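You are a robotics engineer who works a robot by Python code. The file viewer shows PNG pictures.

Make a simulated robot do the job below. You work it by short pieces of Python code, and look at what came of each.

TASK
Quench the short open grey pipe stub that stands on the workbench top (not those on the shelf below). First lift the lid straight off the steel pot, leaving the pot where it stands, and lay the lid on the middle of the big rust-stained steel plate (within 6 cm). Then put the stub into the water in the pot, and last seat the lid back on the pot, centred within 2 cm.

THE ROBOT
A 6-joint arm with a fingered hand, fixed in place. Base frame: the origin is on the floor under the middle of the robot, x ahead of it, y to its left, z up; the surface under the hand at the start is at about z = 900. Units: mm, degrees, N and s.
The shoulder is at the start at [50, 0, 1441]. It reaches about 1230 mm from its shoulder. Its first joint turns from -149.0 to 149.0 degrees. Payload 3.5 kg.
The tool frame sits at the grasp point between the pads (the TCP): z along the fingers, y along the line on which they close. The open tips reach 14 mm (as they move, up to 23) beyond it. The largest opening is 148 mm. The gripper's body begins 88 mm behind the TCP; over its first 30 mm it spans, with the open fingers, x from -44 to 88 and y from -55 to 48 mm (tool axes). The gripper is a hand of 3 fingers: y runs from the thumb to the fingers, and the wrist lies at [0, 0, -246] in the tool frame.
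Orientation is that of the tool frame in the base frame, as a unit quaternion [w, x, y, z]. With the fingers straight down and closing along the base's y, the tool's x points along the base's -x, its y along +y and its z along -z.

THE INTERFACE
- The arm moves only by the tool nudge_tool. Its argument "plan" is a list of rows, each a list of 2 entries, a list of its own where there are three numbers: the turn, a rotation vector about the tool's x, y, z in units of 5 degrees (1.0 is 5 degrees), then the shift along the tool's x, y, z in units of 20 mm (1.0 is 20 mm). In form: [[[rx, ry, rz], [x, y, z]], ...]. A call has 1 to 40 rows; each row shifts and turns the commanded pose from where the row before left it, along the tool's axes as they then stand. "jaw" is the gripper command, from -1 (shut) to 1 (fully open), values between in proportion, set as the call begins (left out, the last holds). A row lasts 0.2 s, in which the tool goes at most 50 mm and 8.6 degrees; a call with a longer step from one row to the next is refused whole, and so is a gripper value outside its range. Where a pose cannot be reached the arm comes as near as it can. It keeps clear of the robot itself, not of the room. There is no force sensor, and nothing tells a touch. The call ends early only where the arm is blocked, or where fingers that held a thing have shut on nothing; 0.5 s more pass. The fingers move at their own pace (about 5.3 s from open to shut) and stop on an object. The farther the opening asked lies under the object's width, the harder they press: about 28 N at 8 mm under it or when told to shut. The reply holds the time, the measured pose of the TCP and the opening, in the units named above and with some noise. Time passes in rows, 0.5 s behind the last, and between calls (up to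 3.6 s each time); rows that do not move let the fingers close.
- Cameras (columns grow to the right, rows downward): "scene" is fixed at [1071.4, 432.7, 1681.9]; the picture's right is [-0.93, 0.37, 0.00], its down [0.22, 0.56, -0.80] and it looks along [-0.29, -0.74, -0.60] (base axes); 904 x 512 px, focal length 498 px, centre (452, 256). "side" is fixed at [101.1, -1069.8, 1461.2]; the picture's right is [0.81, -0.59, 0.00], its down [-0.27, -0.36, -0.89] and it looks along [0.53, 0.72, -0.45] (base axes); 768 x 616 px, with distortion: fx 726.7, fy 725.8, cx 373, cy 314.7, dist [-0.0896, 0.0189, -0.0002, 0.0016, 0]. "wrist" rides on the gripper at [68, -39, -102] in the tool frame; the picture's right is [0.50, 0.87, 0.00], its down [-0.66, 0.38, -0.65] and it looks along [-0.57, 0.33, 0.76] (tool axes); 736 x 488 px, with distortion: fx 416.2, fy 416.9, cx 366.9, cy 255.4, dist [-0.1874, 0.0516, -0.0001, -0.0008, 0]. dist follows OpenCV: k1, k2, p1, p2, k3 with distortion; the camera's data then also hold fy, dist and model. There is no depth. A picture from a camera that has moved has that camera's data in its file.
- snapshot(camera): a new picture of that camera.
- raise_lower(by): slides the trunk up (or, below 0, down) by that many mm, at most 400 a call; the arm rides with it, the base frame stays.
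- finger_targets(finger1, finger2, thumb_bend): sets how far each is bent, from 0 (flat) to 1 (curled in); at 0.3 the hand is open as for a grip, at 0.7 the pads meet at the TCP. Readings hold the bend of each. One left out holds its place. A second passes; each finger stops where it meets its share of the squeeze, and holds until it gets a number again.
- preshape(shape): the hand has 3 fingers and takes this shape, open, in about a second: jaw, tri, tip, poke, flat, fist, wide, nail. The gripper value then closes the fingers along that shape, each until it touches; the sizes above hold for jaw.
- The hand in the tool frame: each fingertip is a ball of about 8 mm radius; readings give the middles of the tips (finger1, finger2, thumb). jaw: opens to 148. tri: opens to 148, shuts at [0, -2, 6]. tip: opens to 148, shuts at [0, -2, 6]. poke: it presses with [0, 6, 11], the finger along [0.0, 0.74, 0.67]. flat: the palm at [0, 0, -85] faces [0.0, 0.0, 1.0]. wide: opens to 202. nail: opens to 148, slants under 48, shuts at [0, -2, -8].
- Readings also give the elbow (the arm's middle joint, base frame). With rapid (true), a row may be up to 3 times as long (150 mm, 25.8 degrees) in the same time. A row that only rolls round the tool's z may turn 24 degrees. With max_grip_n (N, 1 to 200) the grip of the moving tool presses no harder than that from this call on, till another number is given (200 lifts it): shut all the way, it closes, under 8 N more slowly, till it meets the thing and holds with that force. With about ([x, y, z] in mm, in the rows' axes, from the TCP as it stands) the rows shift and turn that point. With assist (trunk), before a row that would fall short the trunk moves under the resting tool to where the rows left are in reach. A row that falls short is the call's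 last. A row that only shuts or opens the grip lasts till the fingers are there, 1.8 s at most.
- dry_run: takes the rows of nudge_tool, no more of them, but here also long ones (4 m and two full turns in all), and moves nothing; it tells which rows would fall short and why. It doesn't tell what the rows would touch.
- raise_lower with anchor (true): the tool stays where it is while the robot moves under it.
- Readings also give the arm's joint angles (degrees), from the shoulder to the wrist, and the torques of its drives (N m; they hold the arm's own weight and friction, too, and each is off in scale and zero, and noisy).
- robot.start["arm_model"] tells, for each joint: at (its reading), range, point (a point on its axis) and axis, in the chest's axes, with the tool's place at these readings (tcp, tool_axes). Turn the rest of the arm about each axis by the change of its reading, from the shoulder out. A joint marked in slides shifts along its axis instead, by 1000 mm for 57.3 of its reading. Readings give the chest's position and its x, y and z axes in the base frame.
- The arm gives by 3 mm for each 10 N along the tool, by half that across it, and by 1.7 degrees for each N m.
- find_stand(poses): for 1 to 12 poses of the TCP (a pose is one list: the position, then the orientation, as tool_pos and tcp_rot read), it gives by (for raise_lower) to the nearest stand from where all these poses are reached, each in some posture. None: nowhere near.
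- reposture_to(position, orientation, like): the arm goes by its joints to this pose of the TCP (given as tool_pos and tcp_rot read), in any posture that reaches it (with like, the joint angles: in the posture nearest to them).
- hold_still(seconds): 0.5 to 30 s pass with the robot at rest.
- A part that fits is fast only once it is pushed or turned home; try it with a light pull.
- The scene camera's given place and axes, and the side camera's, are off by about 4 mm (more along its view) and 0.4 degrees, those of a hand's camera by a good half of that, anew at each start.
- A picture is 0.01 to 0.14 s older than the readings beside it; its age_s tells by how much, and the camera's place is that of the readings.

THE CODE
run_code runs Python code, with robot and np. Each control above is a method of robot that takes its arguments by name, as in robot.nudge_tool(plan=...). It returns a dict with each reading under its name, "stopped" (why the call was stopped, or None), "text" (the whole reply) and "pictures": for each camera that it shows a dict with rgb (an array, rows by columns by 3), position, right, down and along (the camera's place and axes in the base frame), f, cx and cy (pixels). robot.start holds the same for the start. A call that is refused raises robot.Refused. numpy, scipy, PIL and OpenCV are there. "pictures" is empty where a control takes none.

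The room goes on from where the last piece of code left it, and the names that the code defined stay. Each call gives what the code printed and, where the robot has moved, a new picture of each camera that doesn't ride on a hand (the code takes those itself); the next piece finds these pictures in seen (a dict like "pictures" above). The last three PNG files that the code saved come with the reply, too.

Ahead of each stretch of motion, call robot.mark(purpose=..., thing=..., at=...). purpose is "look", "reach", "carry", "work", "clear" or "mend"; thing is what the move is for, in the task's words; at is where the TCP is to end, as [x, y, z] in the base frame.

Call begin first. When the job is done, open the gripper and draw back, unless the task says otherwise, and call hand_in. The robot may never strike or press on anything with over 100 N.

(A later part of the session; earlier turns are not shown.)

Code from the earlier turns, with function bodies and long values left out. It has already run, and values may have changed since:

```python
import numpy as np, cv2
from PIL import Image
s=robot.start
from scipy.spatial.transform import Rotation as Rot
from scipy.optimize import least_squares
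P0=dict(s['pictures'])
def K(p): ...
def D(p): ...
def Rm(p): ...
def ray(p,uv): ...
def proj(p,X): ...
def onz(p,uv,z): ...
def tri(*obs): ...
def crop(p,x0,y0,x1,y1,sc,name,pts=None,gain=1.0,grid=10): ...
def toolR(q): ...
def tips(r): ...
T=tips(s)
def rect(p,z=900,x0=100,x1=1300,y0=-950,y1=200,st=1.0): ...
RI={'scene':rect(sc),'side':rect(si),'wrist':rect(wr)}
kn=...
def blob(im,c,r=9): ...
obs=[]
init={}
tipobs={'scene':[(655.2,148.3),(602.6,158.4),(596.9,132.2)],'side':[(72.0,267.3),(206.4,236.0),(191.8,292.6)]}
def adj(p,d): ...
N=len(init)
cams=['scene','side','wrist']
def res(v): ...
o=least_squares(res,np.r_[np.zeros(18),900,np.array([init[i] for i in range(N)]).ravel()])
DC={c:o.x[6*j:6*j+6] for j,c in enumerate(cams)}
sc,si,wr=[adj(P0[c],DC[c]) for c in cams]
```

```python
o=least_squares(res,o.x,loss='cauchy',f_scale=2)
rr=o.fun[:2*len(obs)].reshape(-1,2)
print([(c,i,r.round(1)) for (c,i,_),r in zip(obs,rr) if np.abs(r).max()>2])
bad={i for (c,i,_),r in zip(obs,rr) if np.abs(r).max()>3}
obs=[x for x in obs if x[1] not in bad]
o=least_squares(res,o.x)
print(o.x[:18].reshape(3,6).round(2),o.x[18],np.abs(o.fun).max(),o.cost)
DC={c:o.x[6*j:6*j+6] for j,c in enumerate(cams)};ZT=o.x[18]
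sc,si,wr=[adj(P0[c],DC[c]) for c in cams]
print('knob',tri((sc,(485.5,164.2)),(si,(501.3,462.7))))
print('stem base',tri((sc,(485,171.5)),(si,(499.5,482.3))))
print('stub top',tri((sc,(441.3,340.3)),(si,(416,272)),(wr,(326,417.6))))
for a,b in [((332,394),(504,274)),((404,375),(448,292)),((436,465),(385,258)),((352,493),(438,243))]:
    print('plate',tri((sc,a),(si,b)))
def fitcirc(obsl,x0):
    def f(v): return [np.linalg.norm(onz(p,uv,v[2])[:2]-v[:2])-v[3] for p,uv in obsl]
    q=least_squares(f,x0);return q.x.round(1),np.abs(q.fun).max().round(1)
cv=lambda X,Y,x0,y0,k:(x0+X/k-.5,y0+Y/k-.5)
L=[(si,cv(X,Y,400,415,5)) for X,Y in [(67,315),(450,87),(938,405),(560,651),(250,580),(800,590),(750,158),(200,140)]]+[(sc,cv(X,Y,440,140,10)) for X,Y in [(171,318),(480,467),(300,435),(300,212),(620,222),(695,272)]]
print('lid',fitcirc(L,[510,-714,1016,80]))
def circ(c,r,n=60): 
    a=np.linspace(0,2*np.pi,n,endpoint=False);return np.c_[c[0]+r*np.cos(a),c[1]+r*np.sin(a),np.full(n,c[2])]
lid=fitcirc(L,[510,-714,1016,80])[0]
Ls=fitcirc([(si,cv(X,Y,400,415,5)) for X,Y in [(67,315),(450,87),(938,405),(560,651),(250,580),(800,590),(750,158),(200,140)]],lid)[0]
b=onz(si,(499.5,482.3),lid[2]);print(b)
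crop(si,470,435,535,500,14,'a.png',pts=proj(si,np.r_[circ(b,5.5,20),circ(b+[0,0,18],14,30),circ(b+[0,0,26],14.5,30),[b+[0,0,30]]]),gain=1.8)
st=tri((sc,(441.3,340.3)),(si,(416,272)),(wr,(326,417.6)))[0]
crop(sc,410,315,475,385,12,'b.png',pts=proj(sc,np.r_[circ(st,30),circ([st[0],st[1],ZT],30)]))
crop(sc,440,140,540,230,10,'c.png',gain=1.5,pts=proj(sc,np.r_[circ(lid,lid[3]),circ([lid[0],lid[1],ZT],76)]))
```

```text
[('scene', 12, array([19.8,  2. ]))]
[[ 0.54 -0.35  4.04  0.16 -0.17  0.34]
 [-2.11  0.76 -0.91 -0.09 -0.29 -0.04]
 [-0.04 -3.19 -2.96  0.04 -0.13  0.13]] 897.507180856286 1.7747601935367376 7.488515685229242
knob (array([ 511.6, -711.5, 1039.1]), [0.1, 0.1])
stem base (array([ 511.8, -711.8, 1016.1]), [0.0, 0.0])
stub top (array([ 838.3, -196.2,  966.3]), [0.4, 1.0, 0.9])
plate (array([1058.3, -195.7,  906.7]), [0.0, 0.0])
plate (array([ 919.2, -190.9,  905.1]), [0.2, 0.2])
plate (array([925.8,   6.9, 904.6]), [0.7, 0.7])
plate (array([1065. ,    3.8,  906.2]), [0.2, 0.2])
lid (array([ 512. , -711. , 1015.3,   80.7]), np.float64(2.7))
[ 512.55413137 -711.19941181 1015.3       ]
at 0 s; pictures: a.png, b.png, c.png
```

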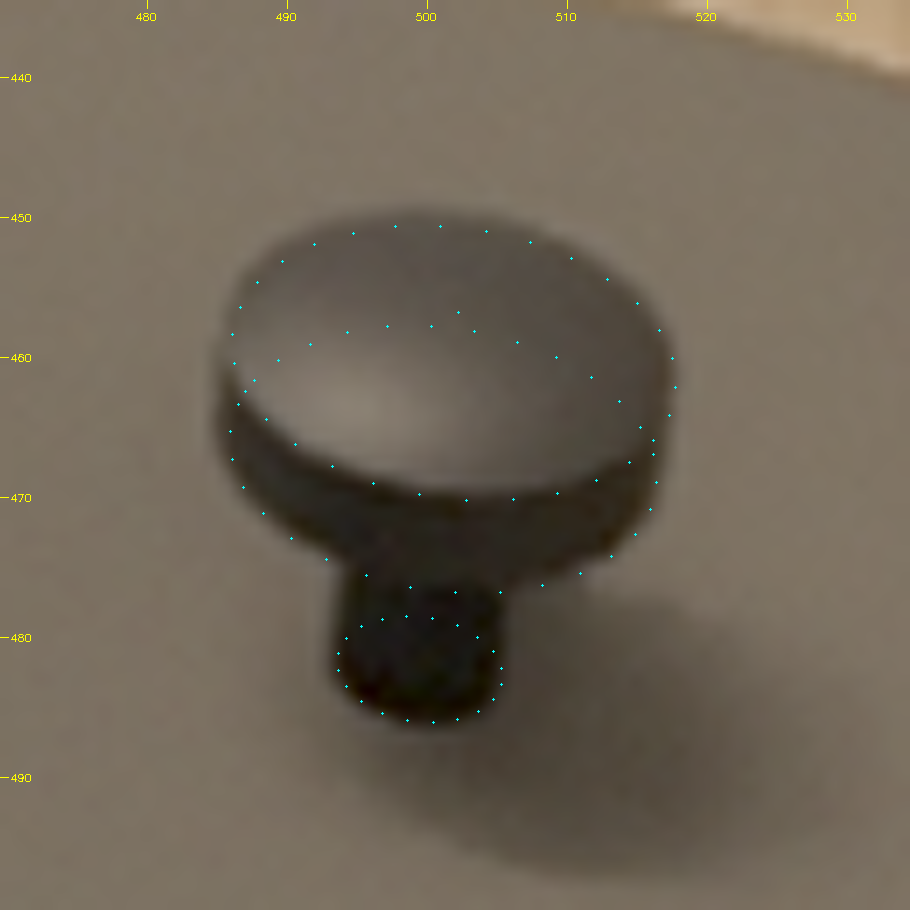

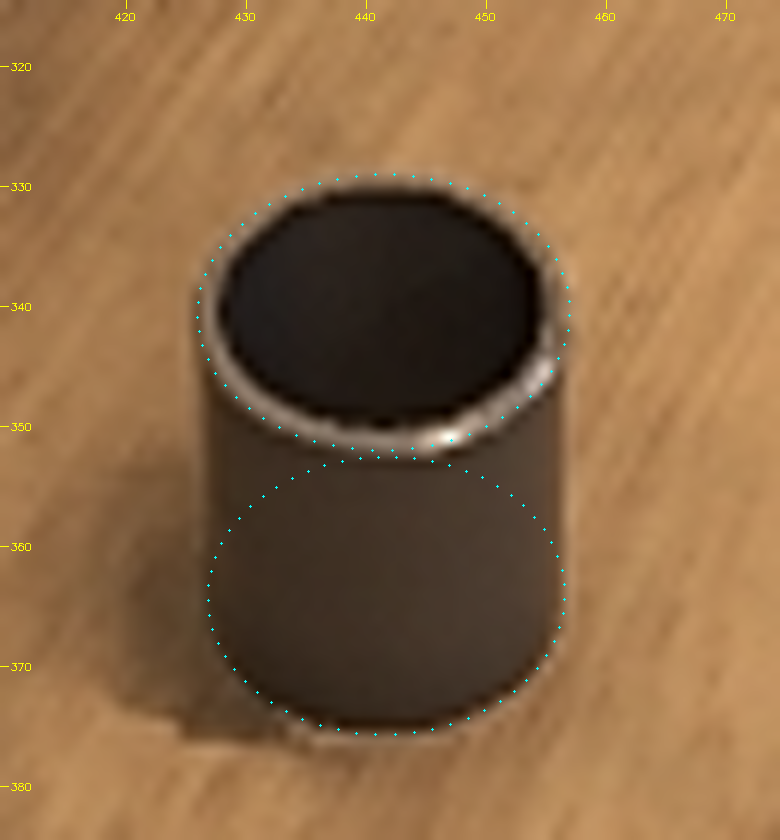

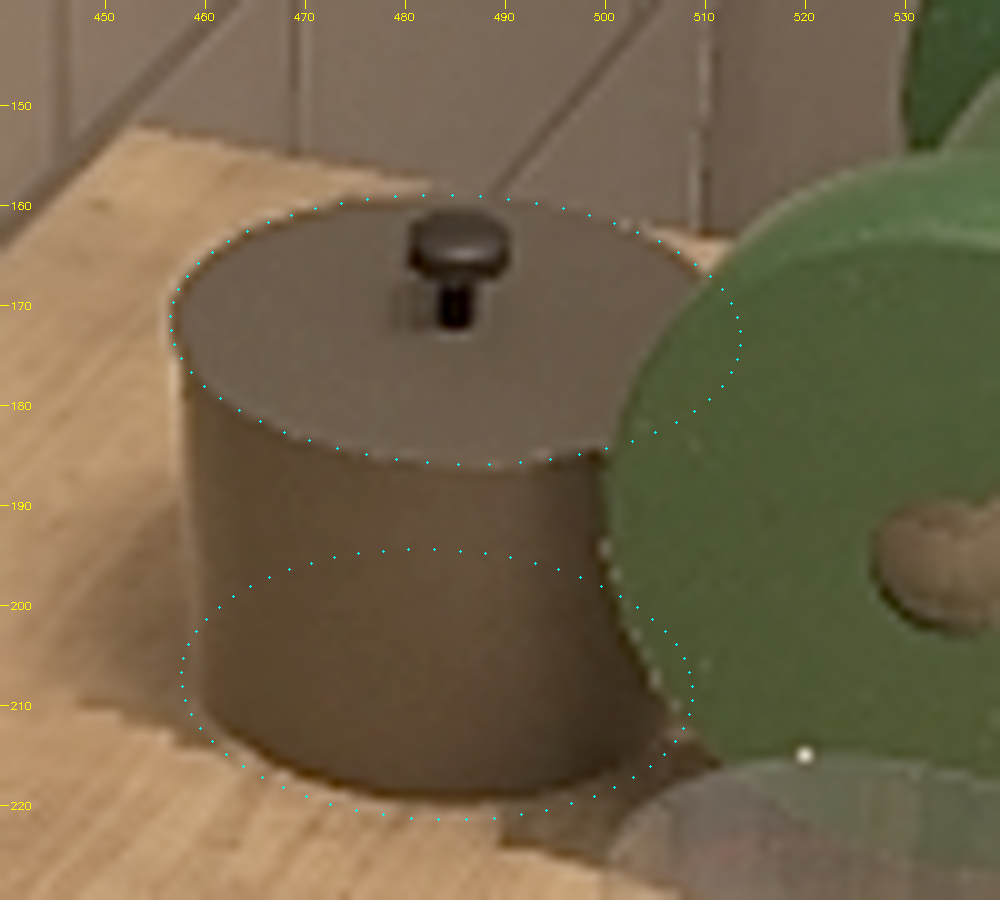

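```python
R0=toolR([0,0,1,0])
def row(d): return [[0,0,0],list(R0.inv().apply(np.array(d,float))/20)]
for d in ([195,-289,0],[195,-289,-40],[195,-289,-153],[675,328,-255]):
    r=robot.dry_run(plan=[row(d)]);print(d,r['text'])
print(robot.find_stand(poses=[[512,-711,1041,0,0,1,0]])['text'])
print(robot.find_stand(poses=[[512,-711,1041,0,0,1,0],[512,-711,1190,0,0,1,0]])['text'])
crop(sc,480,105,620,300,6,'a.png',gain=1.4)
crop(si,130,280,450,616,3,'b.png',gain=1.6,grid=20)
```

```text
[195, -289, 0] every row is in reach
fingertips at the last pose, as now bent (base frame): [[441.0, -669.0, 1189.0], [583.0, -669.0, 1189.0], [512.0, -792.0, 1189.0]]
[195, -289, -40] would fall short: row 1 (row 1: the arm can't take that pose from this posture; short by 329.0 mm and 0.0 degrees; no clear posture reaches the last pose from here; with assist the robot looks for a place from which the rows are in reach)
fingertips at the last pose, as now bent (base frame): [[441.0, -669.0, 1149.0], [583.0, -669.0, 1149.0], [512.0, -792.0, 1149.0]]
[195, -289, -153] would fall short: row 1 (row 1: the arm can't take that pose from this posture; short by 378.0 mm and 0.0 degrees; no clear posture reaches the last pose from here; with assist the robot looks for a place from which the rows are in reach)
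fingertips at the last pose, as now bent (base frame): [[441.0, -669.0, 1036.0], [583.0, -669.0, 1036.0], [512.0, -792.0, 1036.0]]
[675, 328, -255] would fall short: row 1 (row 1: the arm can't take that pose from this posture; short by 788.0 mm and 0.0 degrees; no clear posture reaches the last pose from here; with assist the robot looks for a place from which the rows are in reach)
fingertips at the last pose, as now bent (base frame): [[921.0, -52.0, 934.0], [1063.0, -52.0, 934.0], [992.0, -175.0, 934.0]]
by: None
by: None
at 0 s; pictures: scene, side, a.png, b.png
```

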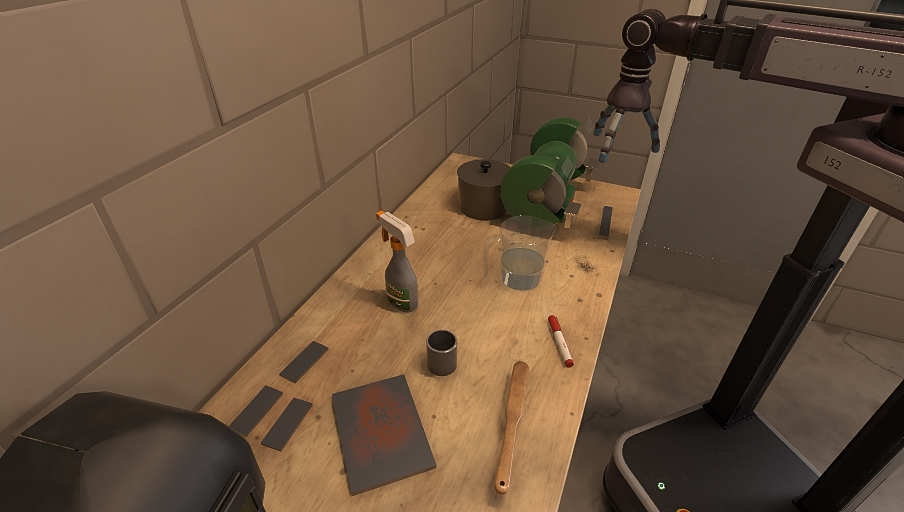

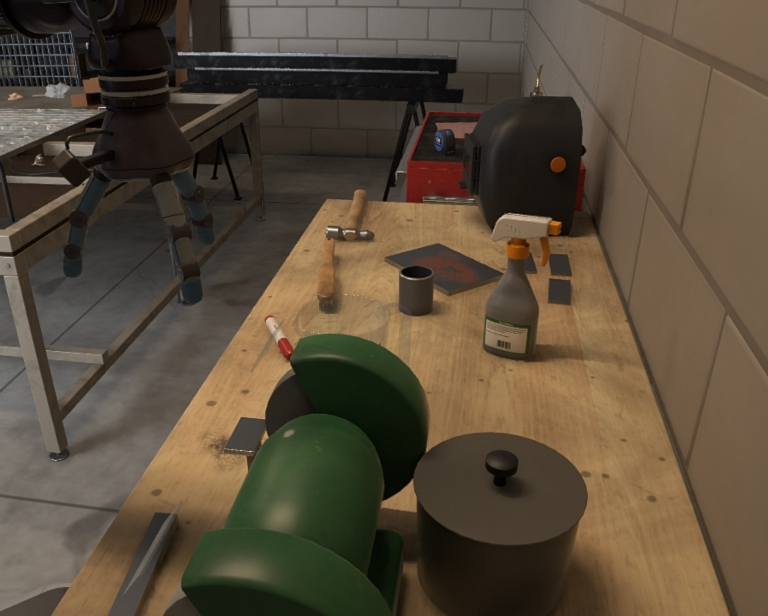

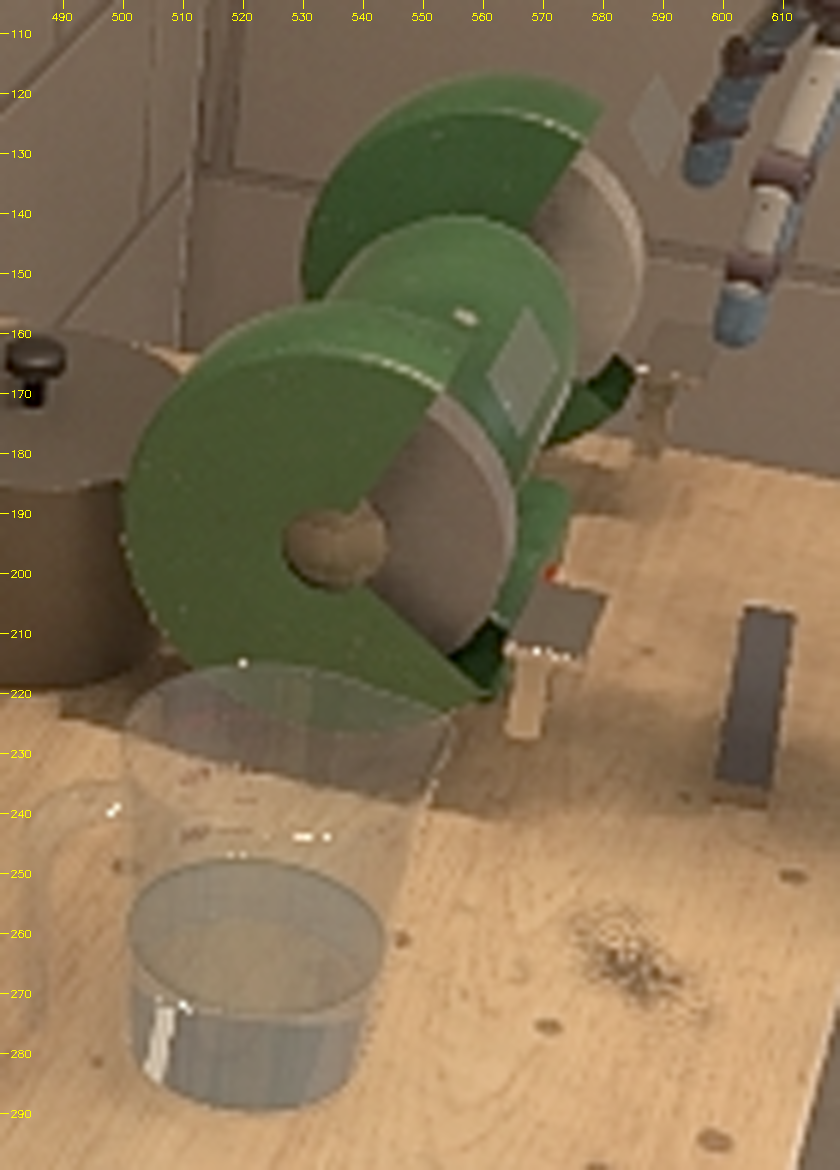

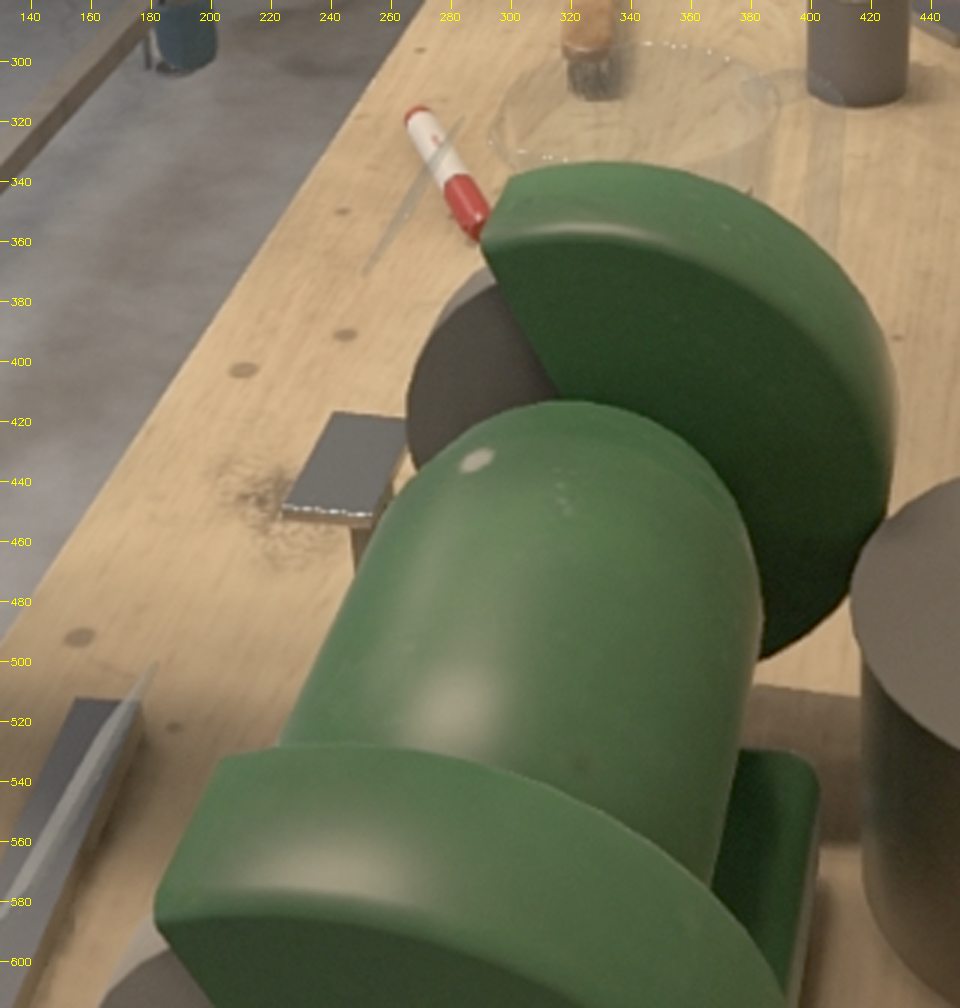

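```python
for dz in (-2,-5,-10,-20,-30,5,10):
    r=robot.dry_run(plan=[row([195,-289,0]),row([0,0,dz])]);print(dz,r['text'].split('\n')[0])
r=robot.dry_run(plan=[row([195,-289,0])]+[row([0,0,-5])]*30);print(r['text'])
for z in (1194,1144,1094,1044,1040,994):
    print(z,robot.find_stand(poses=[[512,-711,z,0,0,1,0]])['text'])
print(robot.dry_run(plan=[row([195,-289,0]),row([480,617,0])])['text'])
uv_=lambda X:np.array([(X[0]+X[1])/2**.5,(X[0]-X[1])/2**.5,X[2]]).round(1)
for n,a,b in [('g1 outer',(553.5,170),(299,338.5)),('g1 inner',(557,161),(289.5,361)),('g2 inner',(577,128),(203,534)),('g2 outer',(580,122),(181,586)),('shield top',(567.5,156),(268,340)),('shield2',(561,166.5),(284,319))]:
    X,e=tri((sc,a),(si,b));print(n,X,e,uv_(X))
def onu(p,uv,u):
    o_,d=ray(p,uv);n=np.array([1,1,0])/2**.5;return o_+d*(u-o_@n)/(d@n)
for uv in [(500,190),(530,163),(535,195),(510,171)]: print(uv_(onu(sc,uv,-57)))
for uv in [(428,440),(330,358),(400,392)]: print(uv_(onu(si,uv,-100)))
print('pot',uv_([512,-711,1016]))
print('jug rim',tri((sc,(527,227)),(si,(341,316))))
print('spray',tri((sc,(379,214)),(si,(560,226))),tri((sc,(411,236)),(si,(501,217))))
help(robot.raise_lower);help(robot.nudge_tool)
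```

```text
-2 would fall short: row 2 (row 2: the arm can't take that pose from this posture; short by 3.0 mm and 0.0 degrees; no clear posture reaches the last pose from here; with assist the robot looks for a place from which the rows are in reach)
-5 would fall short: row 2 (row 2: the arm can't take that pose from this posture; short by 6.0 mm and 0.0 degrees; no clear posture reaches the last pose from here; with assist the robot looks for a place from which the rows are in reach)
-10 would fall short: row 2 (row 2: the arm can't take that pose from this posture; short by 11.0 mm and 0.0 degrees; no clear posture reaches the last pose from here; with assist the robot looks for a place from which the rows are in reach)
-20 would fall short: row 2 (row 2: the arm can't take that pose from this posture; short by 21.0 mm and 0.0 degrees; no clear posture reaches the last pose from here; with assist the robot looks for a place from which the rows are in reach)
-30 would fall short: row 2 (row 2: the arm can't take that pose from this posture; short by 31.0 mm and 0.0 degrees; no clear posture reaches the last pose from here; with assist the robot looks for a place from which the rows are in reach)
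5 would fall short: row 2 (row 2: the arm can't take that pose from this posture; short by 4.0 mm and 0.0 degrees; no clear posture reaches the last pose from here; with assist the robot looks for a place from which the rows are in reach)
10 would fall short: row 2 (row 2: the arm can't take that pose from this posture; short by 9.0 mm and 0.0 degrees; no clear posture reaches the last pose from here; with assist the robot looks for a place from which the rows are in reach)
would fall short: row 2, 3, 4, 5, 6, 7, 8, 9, 10, 11, 12, 13, 14, 15, 16, 17, 18, 19, 20, 21, 22, 23, 24, 25, 26, 27, 28, 29, 30, 31 (row 2: the arm can't take that pose from this posture; short by 6.0 mm and 0.0 degrees; the last pose is in reach with the trunk moved by -150.0 mm; with assist the robot looks for a place from which the rows are in reach)
fingertips at the last pose, as now bent (base frame): [[441.0, -669.0, 1039.0], [583.0, -669.0, 1039.0], [512.0, -792.0, 1039.0]]
1194 by: 0.0
1144 by: None
1094 by: -100.0
1044 by: None
1040 by: None
994 by: -200.0
would fall short: row 2 (row 2: the arm can't take that pose from this posture; short by 451.0 mm and 0.0 degrees; another posture of the arm reaches the last pose; with assist the robot looks for a place from which the rows are in reach)
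fingertips at the last pose, as now bent (base frame): [[921.0, -52.0, 1189.0], [1063.0, -52.0, 1189.0], [992.0, -175.0, 1189.0]]
g1 outer [ 425.6 -503.4 1106.1] [0.7, 0.7] [ -55.   656.9 1106.1]
g1 inner [ 393.4 -539.7 1107.9] [1.1, 1.1] [-103.4  659.8 1107.9]
g2 inner [ 226.8 -704.4 1106.2] [1.4, 1.4] [-337.7  658.5 1106.2]
g2 outer [ 194.9 -738.7 1106.4] [0.8, 0.8] [-384.5  660.2 1106.4]
shield top [ 379.4 -521.5 1127.5] [0.7, 0.7] [-100.5  637.  1127.5]
shield2 [ 418.8 -485.3 1123.1] [0.0, 0.0] [ -47.   639.3 1123.1]
[ -57.   791.4 1017.5]
[ -57.   718.7 1111.5]
[ -57.   696.2 1024.9]
[ -57.   768.4 1078.7]
[-100.   794.3 1027.1]
[-100.   697.7 1112.6]
[-100.   765.4 1080.8]
pot [-140.7  864.8 1016. ]
jug rim (array([ 557.2, -384.1, 1043.8]), [0.7, 0.7])
spray (array([ 883. , -451.1, 1114.7]), [1.4, 1.4]) (array([ 845.9, -364.9, 1108.7]), [7.4, 7.4])
Help on function call in module __main__:

call(**given)

Help on function call in module __main__:

call(**given)
at 0 s; pictures: scene, side
```

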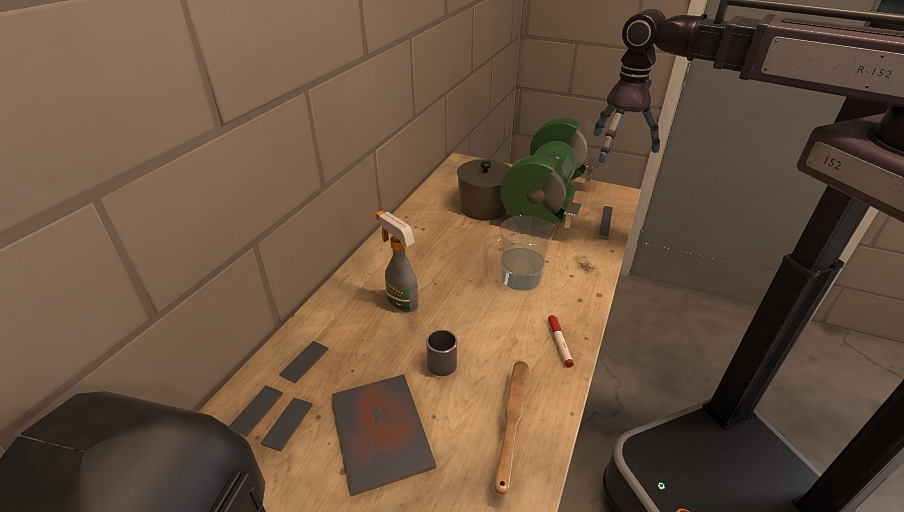

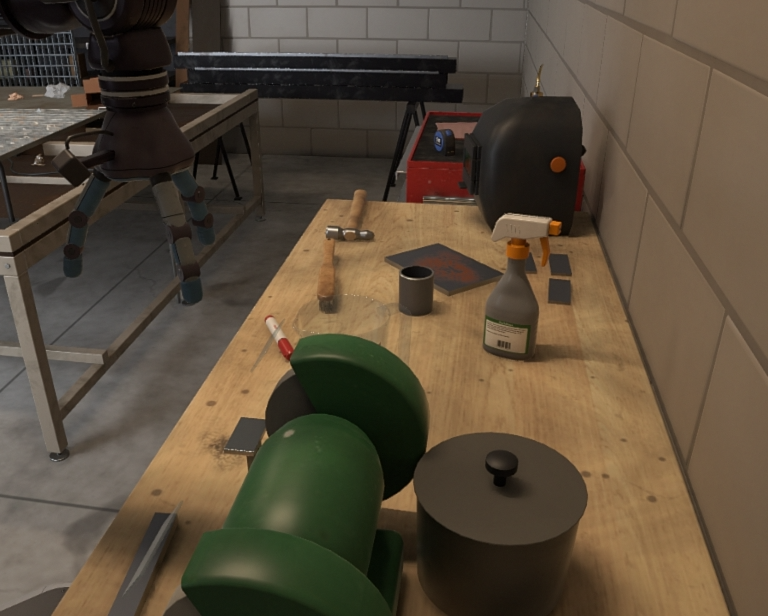

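```python
def prof(L,vmax=42,ramp=4):
    n=max(2,int(np.ceil(L/vmax))+ramp) if L>25 else 3
    k=np.arange(n)+.5;wv=np.minimum(1,np.minimum(k,n-k)/ramp);wv=np.sin(wv*np.pi/2)**1.5
    return wv/wv.sum()
def line(d,**kw):
    d=np.array([d[0],d[1],0.]);return [row(d*f) for f in prof(np.linalg.norm(d),**kw)]
def show(r):
    print({k:r[k] for k in ('stopped','time_s','tool_pos','tcp_rot','opening','bend','fingertips','joint angles','joint torques','chest position')})
def pic(c): return adj(robot.snapshot(camera=c)['pictures'][c],DC[c])
J=lambda mm:mm/74-1
KN=np.array([511.8,-711.5])
pl=line(KN-np.array([317,-421.8]))
print(len(pl),max(np.linalg.norm(p[1])*20 for p in pl))
print(robot.dry_run(plan=pl+line([480,617]))['text'])
robot.mark(purpose='reach',thing='lid of the steel pot',at=[512,-711.5,1041])
r=robot.nudge_tool(plan=pl,jaw=J(56));show(r)
w1=pic('wrist')
crop(w1,0,0,736,488,2,'a.png',pts=proj(w1,np.r_[circ([*KN,1016],80.5),circ([*KN,1042],14.5,20)]),gain=1.5,grid=50)
```

```text
13 36.904936394475016
would fall short: row 21, 33 (row 21: the arm can't take that pose from this posture; short by 10.0 mm and 0.0 degrees; another posture of the arm reaches the last pose; with assist the robot looks for a place from which the rows are in reach)
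fingertips at the last pose, as now bent (base frame): [[921.0, -53.0, 1189.0], [1063.0, -53.0, 1189.0], [992.0, -176.0, 1189.0]]
{'stopped': None, 'time_s': 2.0, 'tool_pos': [415.8, -571.8, 1195.2], 'tcp_rot': [0.0, 0.0, 1.0, 0.0], 'opening': 51.9, 'bend': [0.6, 0.6, 0.55], 'fingertips': [[23.5, 13.1, 4.4], [-24.0, 14.1, 3.7], [0.7, -35.0, 5.2]], 'joint angles': [57.3, 0.0, 6.8, 6.8, 0.0, -90.0, -147.3], 'joint torques': [0.48, 0.05, 0.13, 0.11, -0.05, 0.14, 0.01], 'chest position': [0.8, 0.2, 1440.5]}
at 2 s; pictures: scene, side, a.png
```

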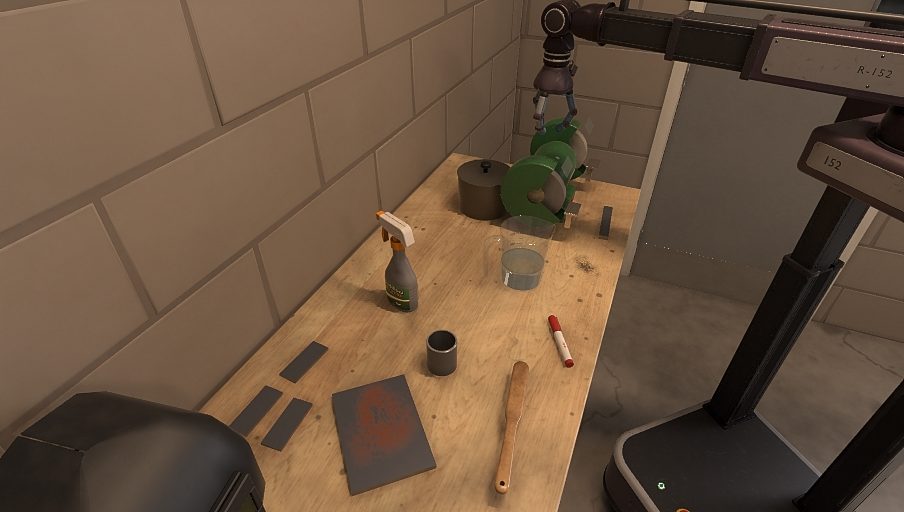

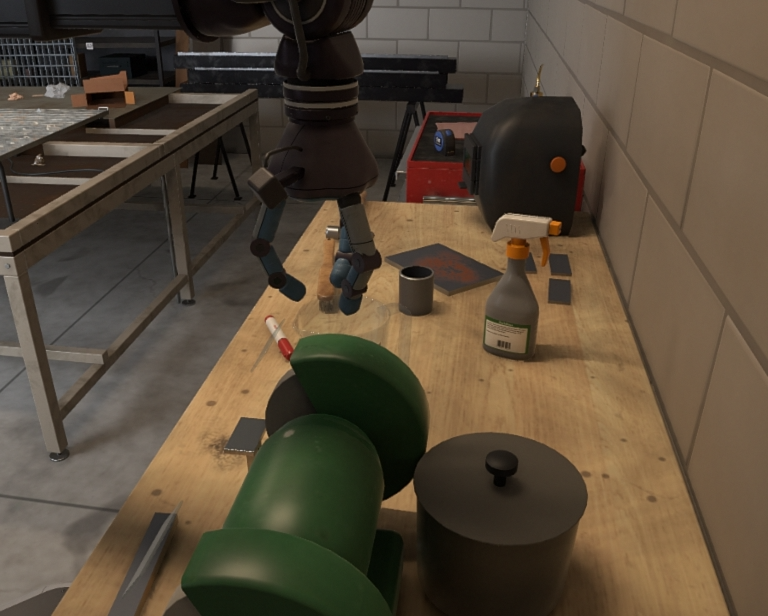

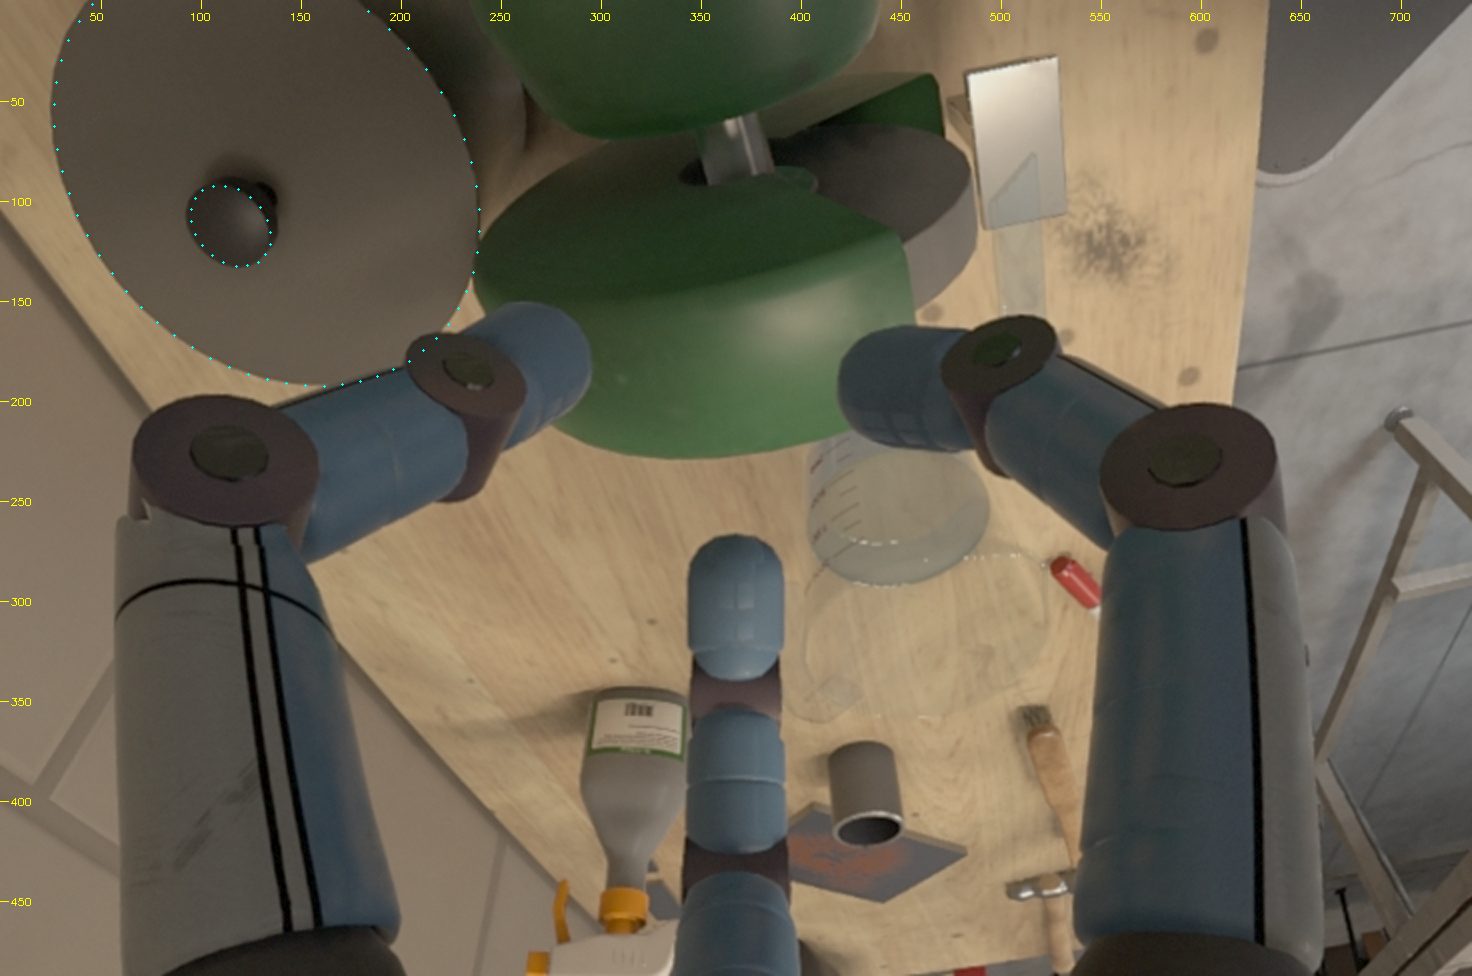

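```python
print(r['text'])
for vm in (42,30,20,12):
    pl=line(KN-np.array(r['tool_pos'][:2]),vmax=vm)
    print(vm,len(pl),robot.dry_run(plan=pl)['text'])
q=robot.snapshot(camera='side');print(q['text'])
```

```text
time_s: 2.0
tool_pos: [415.8, -571.8, 1195.2]
tcp_rot: [0.0, 0.0, 1.0, 0.0]
opening: 51.9
shape: jaw
bend: [0.6, 0.6, 0.55]
fingertips: [[23.5, 13.1, 4.4], [-24.0, 14.1, 3.7], [0.7, -35.0, 5.2]]
joint angles: [57.3, 0.0, 6.8, 6.8, 0.0, -90.0, -147.3]
joint torques: [0.48, 0.05, 0.13, 0.11, -0.05, 0.14, 0.01]
elbow: [365.4, -487.6, 1439.9]
out of reach, approached as far as the arm can: row 7 (row 7: the arm can't take that pose from this posture; short by 12.0 mm and 0.0 degrees)
joints allow a turn about the tool's z of: [320.0, -20.0]
trunk travel left (down, up): [-956.0, 14.0]
chest position: [0.8, 0.2, 1440.5]
chest axes: [[1.0, 0.0, 0.0001], [0.0, 1.0, -0.0001], [-0.0001, 0.0001, 1.0]]
42 9 would fall short: row 5 (row 5: the arm can't take that pose from this posture; short by 29.0 mm and 0.0 degrees; no clear posture reaches the last pose from here; with assist the robot looks for a place from which the rows are in reach)
fingertips at the last pose, as now bent (base frame): [[490.0, -697.0, 1188.0], [538.0, -697.0, 1188.0], [514.0, -746.0, 1187.0]]
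30 10 would fall short: row 5 (row 5: the arm can't take that pose from this posture; short by 25.0 mm and 0.0 degrees; no clear posture reaches the last pose from here; with assist the robot looks for a place from which the rows are in reach)
fingertips at the last pose, as now bent (base frame): [[490.0, -697.0, 1188.0], [538.0, -697.0, 1188.0], [514.0, -746.0, 1187.0]]
20 13 would fall short: row 5 (row 5: the arm can't take that pose from this posture; short by 17.0 mm and 0.0 degrees; no clear posture reaches the last pose from here; with assist the robot looks for a place from which the rows are in reach)
fingertips at the last pose, as now bent (base frame): [[490.0, -697.0, 1188.0], [538.0, -697.0, 1188.0], [514.0, -746.0, 1187.0]]
12 19 would fall short: row 5 (row 5: the arm can't take that pose from this posture; short by 10.0 mm and 0.0 degrees; no clear posture reaches the last pose from here; with assist the robot looks for a place from which the rows are in reach)
fingertips at the last pose, as now bent (base frame): [[490.0, -697.0, 1188.0], [538.0, -697.0, 1188.0], [514.0, -746.0, 1187.0]]
taken
at 2 s; pictures: scene, side
```

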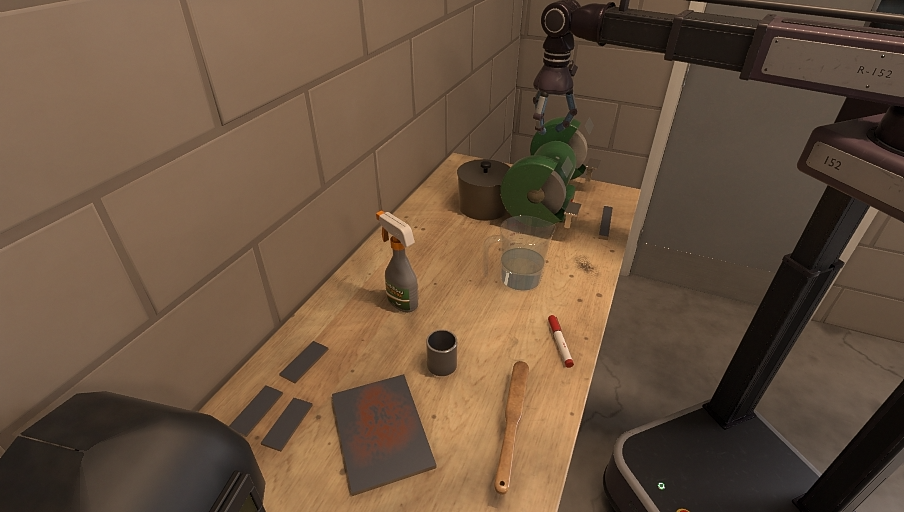

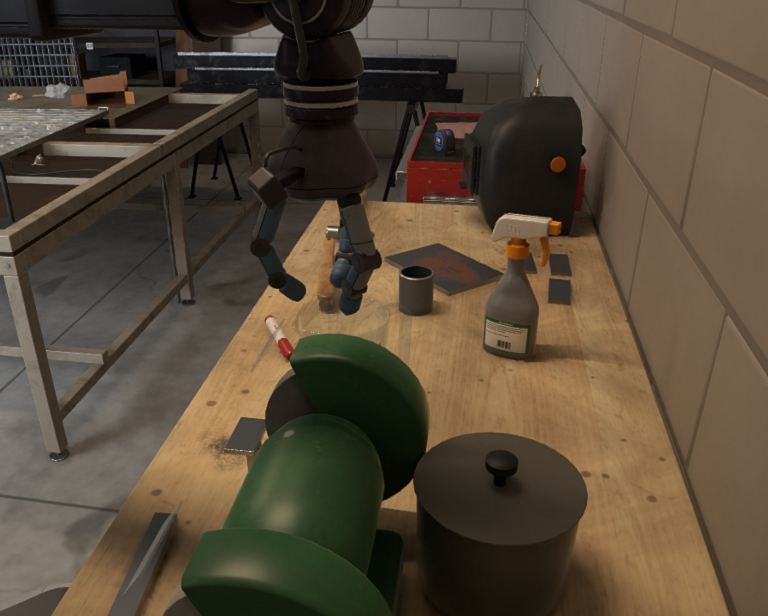

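```python
def withz(pl,dz):
    pl=[[list(a),list(b)] for a,b in pl];pl[0][1][2]+=-dz/20;return pl
pl=line(KN-np.array(r['tool_pos'][:2]))
for dz in np.arange(-1,3.1,.25):
    print(dz,robot.dry_run(plan=withz(pl,dz)+line([480,617]))['text'][:110].replace('\n',' '))
```

```text
-1.0 would fall short: row 3, 16, 20, 25, 28 (row 3: the arm can't take that pose from this posture; short by 25.0 
-0.75 would fall short: row 3, 16, 20, 25, 28 (row 3: the arm can't take that pose from this posture; short by 13.0 
-0.5 would fall short: row 3, 16, 20, 25, 28 (row 3: the arm can't take that pose from this posture; short by 13.0 
-0.25 would fall short: row 5, 14 (row 5: the arm can't take that pose from this posture; short by 29.0 mm and 0.0 d
0.0 would fall short: row 5, 14 (row 5: the arm can't take that pose from this posture; short by 29.0 mm and 0.0 d
0.25 would fall short: row 5, 14 (row 5: the arm can't take that pose from this posture; short by 29.0 mm and 0.0 d
0.5 would fall short: row 5, 14 (row 5: the arm can't take that pose from this posture; short by 20.0 mm and 0.0 d
0.75 would fall short: row 5, 14 (row 5: the arm can't take that pose from this posture; short by 10.0 mm and 0.0 d
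1.0 would fall short: row 5, 14 (row 5: the arm can't take that pose from this posture; short by 10.0 mm and 0.0 d
1.25 every row is in reach fingertips at the last pose, as now bent (base frame): [[971.0, -81.0, 1189.0], [1019.0,
1.5 would fall short: row 16, 20, 25, 28 (row 16: the arm can't take that pose from this posture; short by 11.0 mm
1.75 would fall short: row 16, 20, 25, 28 (row 16: the arm can't take that pose from this posture; short by 11.0 mm
2.0 would fall short: row 16, 20, 25, 28 (row 16: the arm can't take that pose from this posture; short by 21.0 mm
2.25 would fall short: row 16, 20, 25, 28 (row 16: the arm can't take that pose from this posture; short by 21.0 mm
2.5 would fall short: row 16, 20, 25, 28 (row 16: the arm can't take that pose from this posture; short by 32.0 mm
2.75 would fall short: row 14 (row 14: the arm can't take that pose from this posture; short by 10.0 mm and 0.0 deg
3.0 would fall short: row 14 (row 14: the arm can't take that pose from this posture; short by 10.0 mm and 0.0 deg
at 2 s; pictures: scene, side
```

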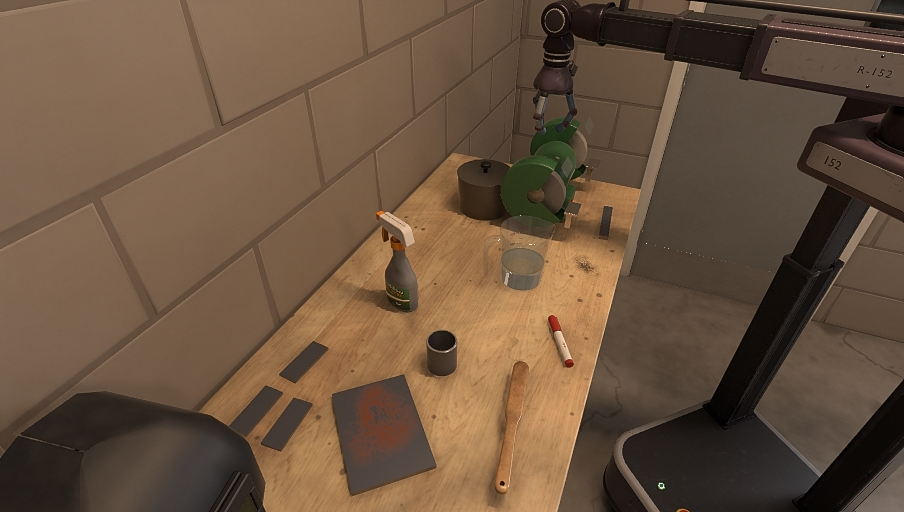

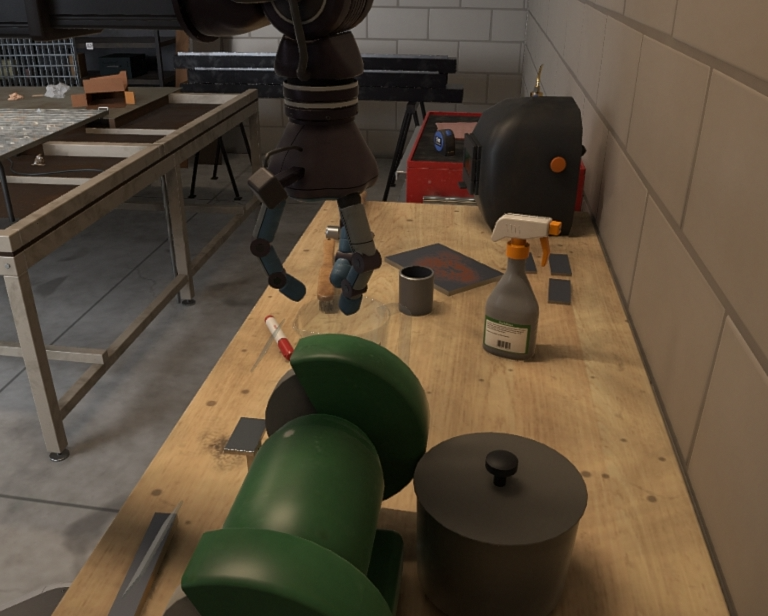

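```python
ok=lambda pl:robot.dry_run(plan=pl)['text'].startswith('every')
zs=np.arange(-4,4.01,.25)
for d in ([0,0],[5,0],[30,0],[-30,0],[0,30],[0,-30],[100,0],[-100,0],[0,100],[0,-100],[96,-140]):
    print(str(d).ljust(12),''.join('#' if ok([row([*d,z])]) else ('|' if z==0 else '.') for z in zs))
print(robot.dry_run(plan=[row([0,0,0])]))
print(robot.dry_run(plan=[row([3900,0,0])])['text'])
print(robot.dry_run(plan=[row([0,3900,0])])['text'])
print(robot.dry_run(plan=[row([0,0,3900])])['text'])
```

```text
[0, 0]       .......########################..
[5, 0]       .........####################....
[30, 0]      .......####################......
[-30, 0]     .......####################......
[0, 30]      .......####################......
[0, -30]     .......####################......
[100, 0]     ..............###################
[-100, 0]    ..............###################
[0, 100]     ..............###################
[0, -100]    ..............###################
[96, -140]   ...............##################
{'stopped': None, 'text': 'every row is in reach\nfingertips at the last pose, as now bent (base frame): [[394.0, -558.0, 1188.0], [442.0, -558.0, 1188.0], [418.0, -607.0, 1187.0]]', 'every row is in reach': '', 'fingertips at the last pose, as now bent (base frame)': [[394.0, -558.0, 1188.0], [442.0, -558.0, 1188.0], [418.0, -607.0, 1187.0]], 'pictures': {}}
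Traceback (most recent call last):
  File "code12", line 6, in <module>
    print(robot.dry_run(plan=[row([3900,0,0])])['text'])
          ~~~~~~~~~~~~~^^^^^^^^^^^^^^^^^^^^^^^^
Refused: -195.0 is not a number from -75 to 75
at 2 s; pictures: scene, side
```

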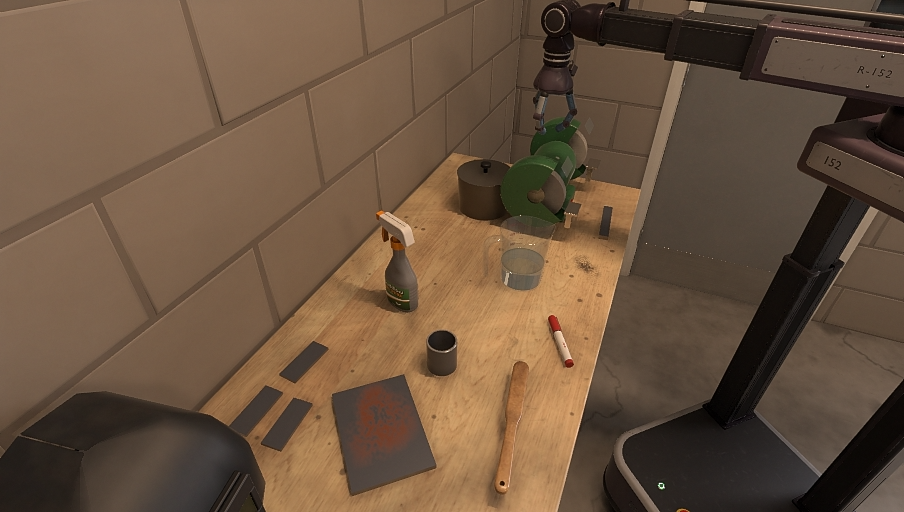

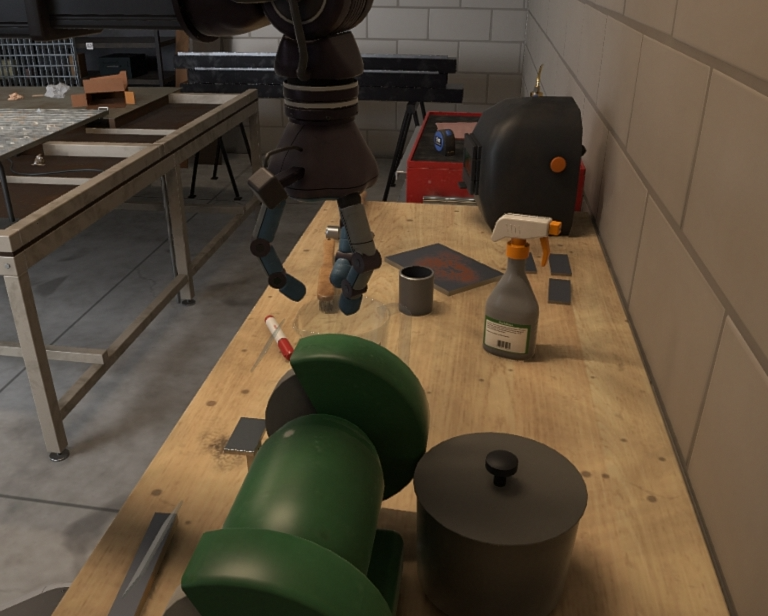

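```python
import time
t=time.time()
zs=np.arange(-12,12.01,.5)
dd=np.array([.61,.79])
for L in (10,20,30,40,50,60,80,100,150,200,300,400,600):
    print(str(L).ljust(6),''.join('#' if ok([row([*(dd*L),z])]) else ('|' if z==0 else '.') for z in zs))
print(time.time()-t)
for st_ in (1,2,5,9,10,15,19,25,29,35,39,45,49):
    print(st_,robot.dry_run(plan=[row([*(dd*st_),0])]*min(40,int(600/st_)))['text'][:150].replace('\n',' '))
```

```text
10     ....................##########...................
20     ....................##########...................
30     ....................##########...................
40     ....................##########...................
50     ...................##########....................
60     .....................##########..................
80     ....................##########...................
100    ....................##########...................
150    .......................##########................
200    ........................##########...............
300    ........................|...##########...........
400    ........................|.....######.............
600    ........................|.......###..............
175.50100088119507
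1 every row is in reach fingertips at the last pose, as now bent (base frame): [[418.0, -526.0, 1188.0], [466.0, -526.0, 1188.0], [442.0, -575.0, 1187.0
2 would fall short: row 5 (row 5: the arm can't take that pose from this posture; short by 3.0 mm and 0.0 degrees; no clear posture reaches the last pos
5 would fall short: row 5 (row 5: the arm can't take that pose from this posture; short by 6.0 mm and 0.0 degrees; no clear posture reaches the last pos
9 would fall short: row 5 (row 5: the arm can't take that pose from this posture; short by 10.0 mm and 0.0 degrees; no clear posture reaches the last po
10 would fall short: row 5 (row 5: the arm can't take that pose from this posture; short by 11.0 mm and 0.0 degrees; no clear posture reaches the last po
15 would fall short: row 5 (row 5: the arm can't take that pose from this posture; short by 16.0 mm and 0.0 degrees; no clear posture reaches the last po
19 would fall short: row 5, 16 (row 5: the arm can't take that pose from this posture; short by 19.0 mm and 0.0 degrees; no clear posture reaches the las
25 would fall short: row 5, 16 (row 5: the arm can't take that pose from this posture; short by 25.0 mm and 0.0 degrees; no clear posture reaches the las
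29 would fall short: row 5, 14 (row 5: the arm can't take that pose from this posture; short by 29.0 mm and 0.0 degrees; no clear posture reaches the las
35 would fall short: row 5, 14 (row 5: the arm can't take that pose from this posture; short by 35.0 mm and 0.0 degrees; no clear posture reaches the las
39 would fall short: row 5, 14 (row 5: the arm can't take that pose from this posture; short by 39.0 mm and 0.0 degrees; no clear posture reaches the las
45 would fall short: row 5 (row 5: the arm can't take that pose from this posture; short by 45.0 mm and 0.0 degrees; no clear posture reaches the last po
49 would fall short: row 5 (row 5: the arm can't take that pose from this posture; short by 49.0 mm and 0.0 degrees; no clear posture reaches the last po
at 2 s; pictures: scene, side
```

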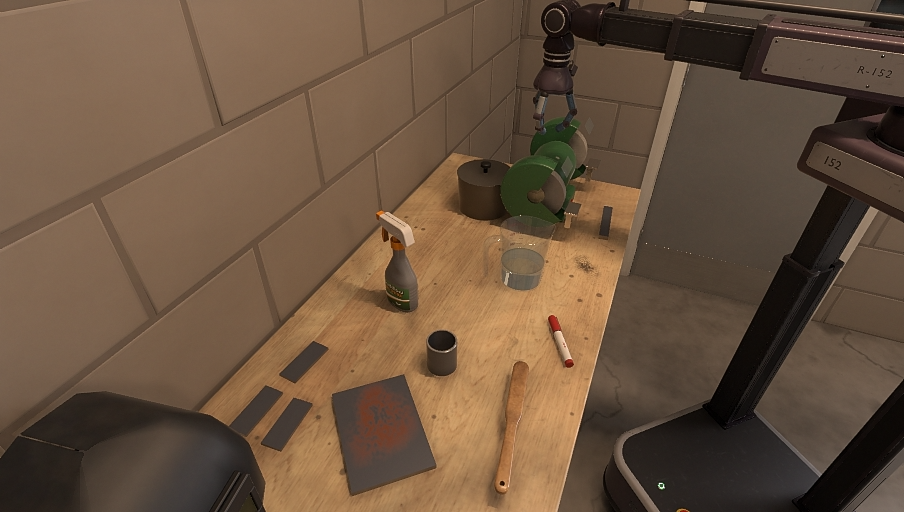

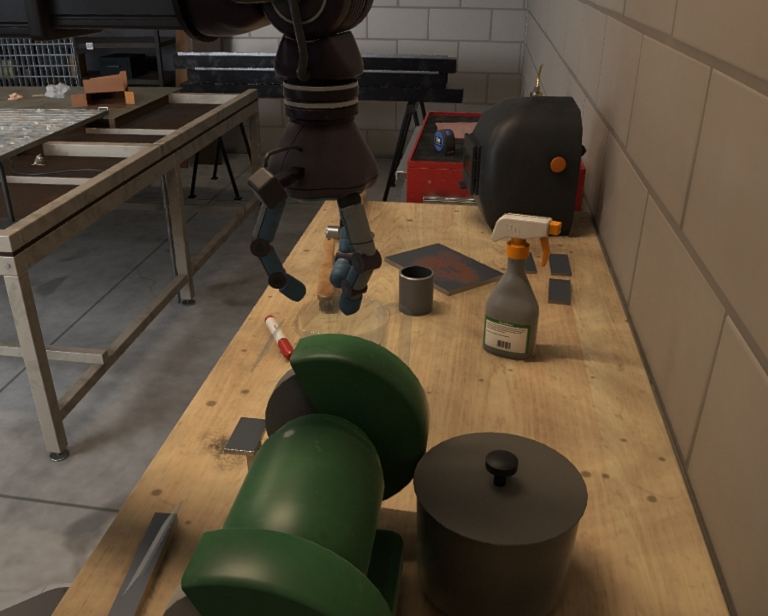

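```python
def like(x,y):
    q1=-np.degrees(np.arctan2(y,x-50.9));e=(np.hypot(x-50.9,y)-440)/2*.0573
    return [float(v) for v in (q1,0,e,e,0,-90,-90-q1)]
robot.mark(purpose='reach',thing='lid of the steel pot',at=[512,-711.5,1037])
try:
    r=robot.reposture_to(position=[511.8,-711.5,1194.8],orientation=[0,0,1,0],like=like(*KN));print(r['text'])
except robot.Refused as e: print('refused',e)
w2=pic('wrist')
crop(w2,0,0,736,488,2,'a.png',pts=proj(w2,np.r_[circ([*KN,1016],80.5),circ([*KN,1042],14.5,20),tips(r)]),gain=1.5,grid=50)
```

```text
time_s: 3.4
tool_pos: [511.9, -711.8, 1194.3]
tcp_rot: [-0.001, 0.0, 1.0, 0.001]
opening: 54.7
shape: jaw
bend: [0.55, 0.55, 0.55]
fingertips: [[30.4, 18.4, 5.9], [-30.6, 18.7, 6.0], [-0.1, -35.6, 5.4]]
joint angles: [57.0, 0.0, 11.7, 11.7, 0.0, -90.2, -147.0]
joint torques: [-0.27, 0.05, -0.71, -0.61, -0.04, 0.11, 0.01]
elbow: [453.8, -628.1, 1440.8]
trunk travel left (down, up): [-956.0, 14.0]
chest position: [1.0, -0.1, 1440.5]
chest axes: [[1.0, 0.0, 0.0], [0.0, 1.0, 0.0001], [0.0, -0.0001, 1.0]]
at 3 s; pictures: scene, side, a.png
```

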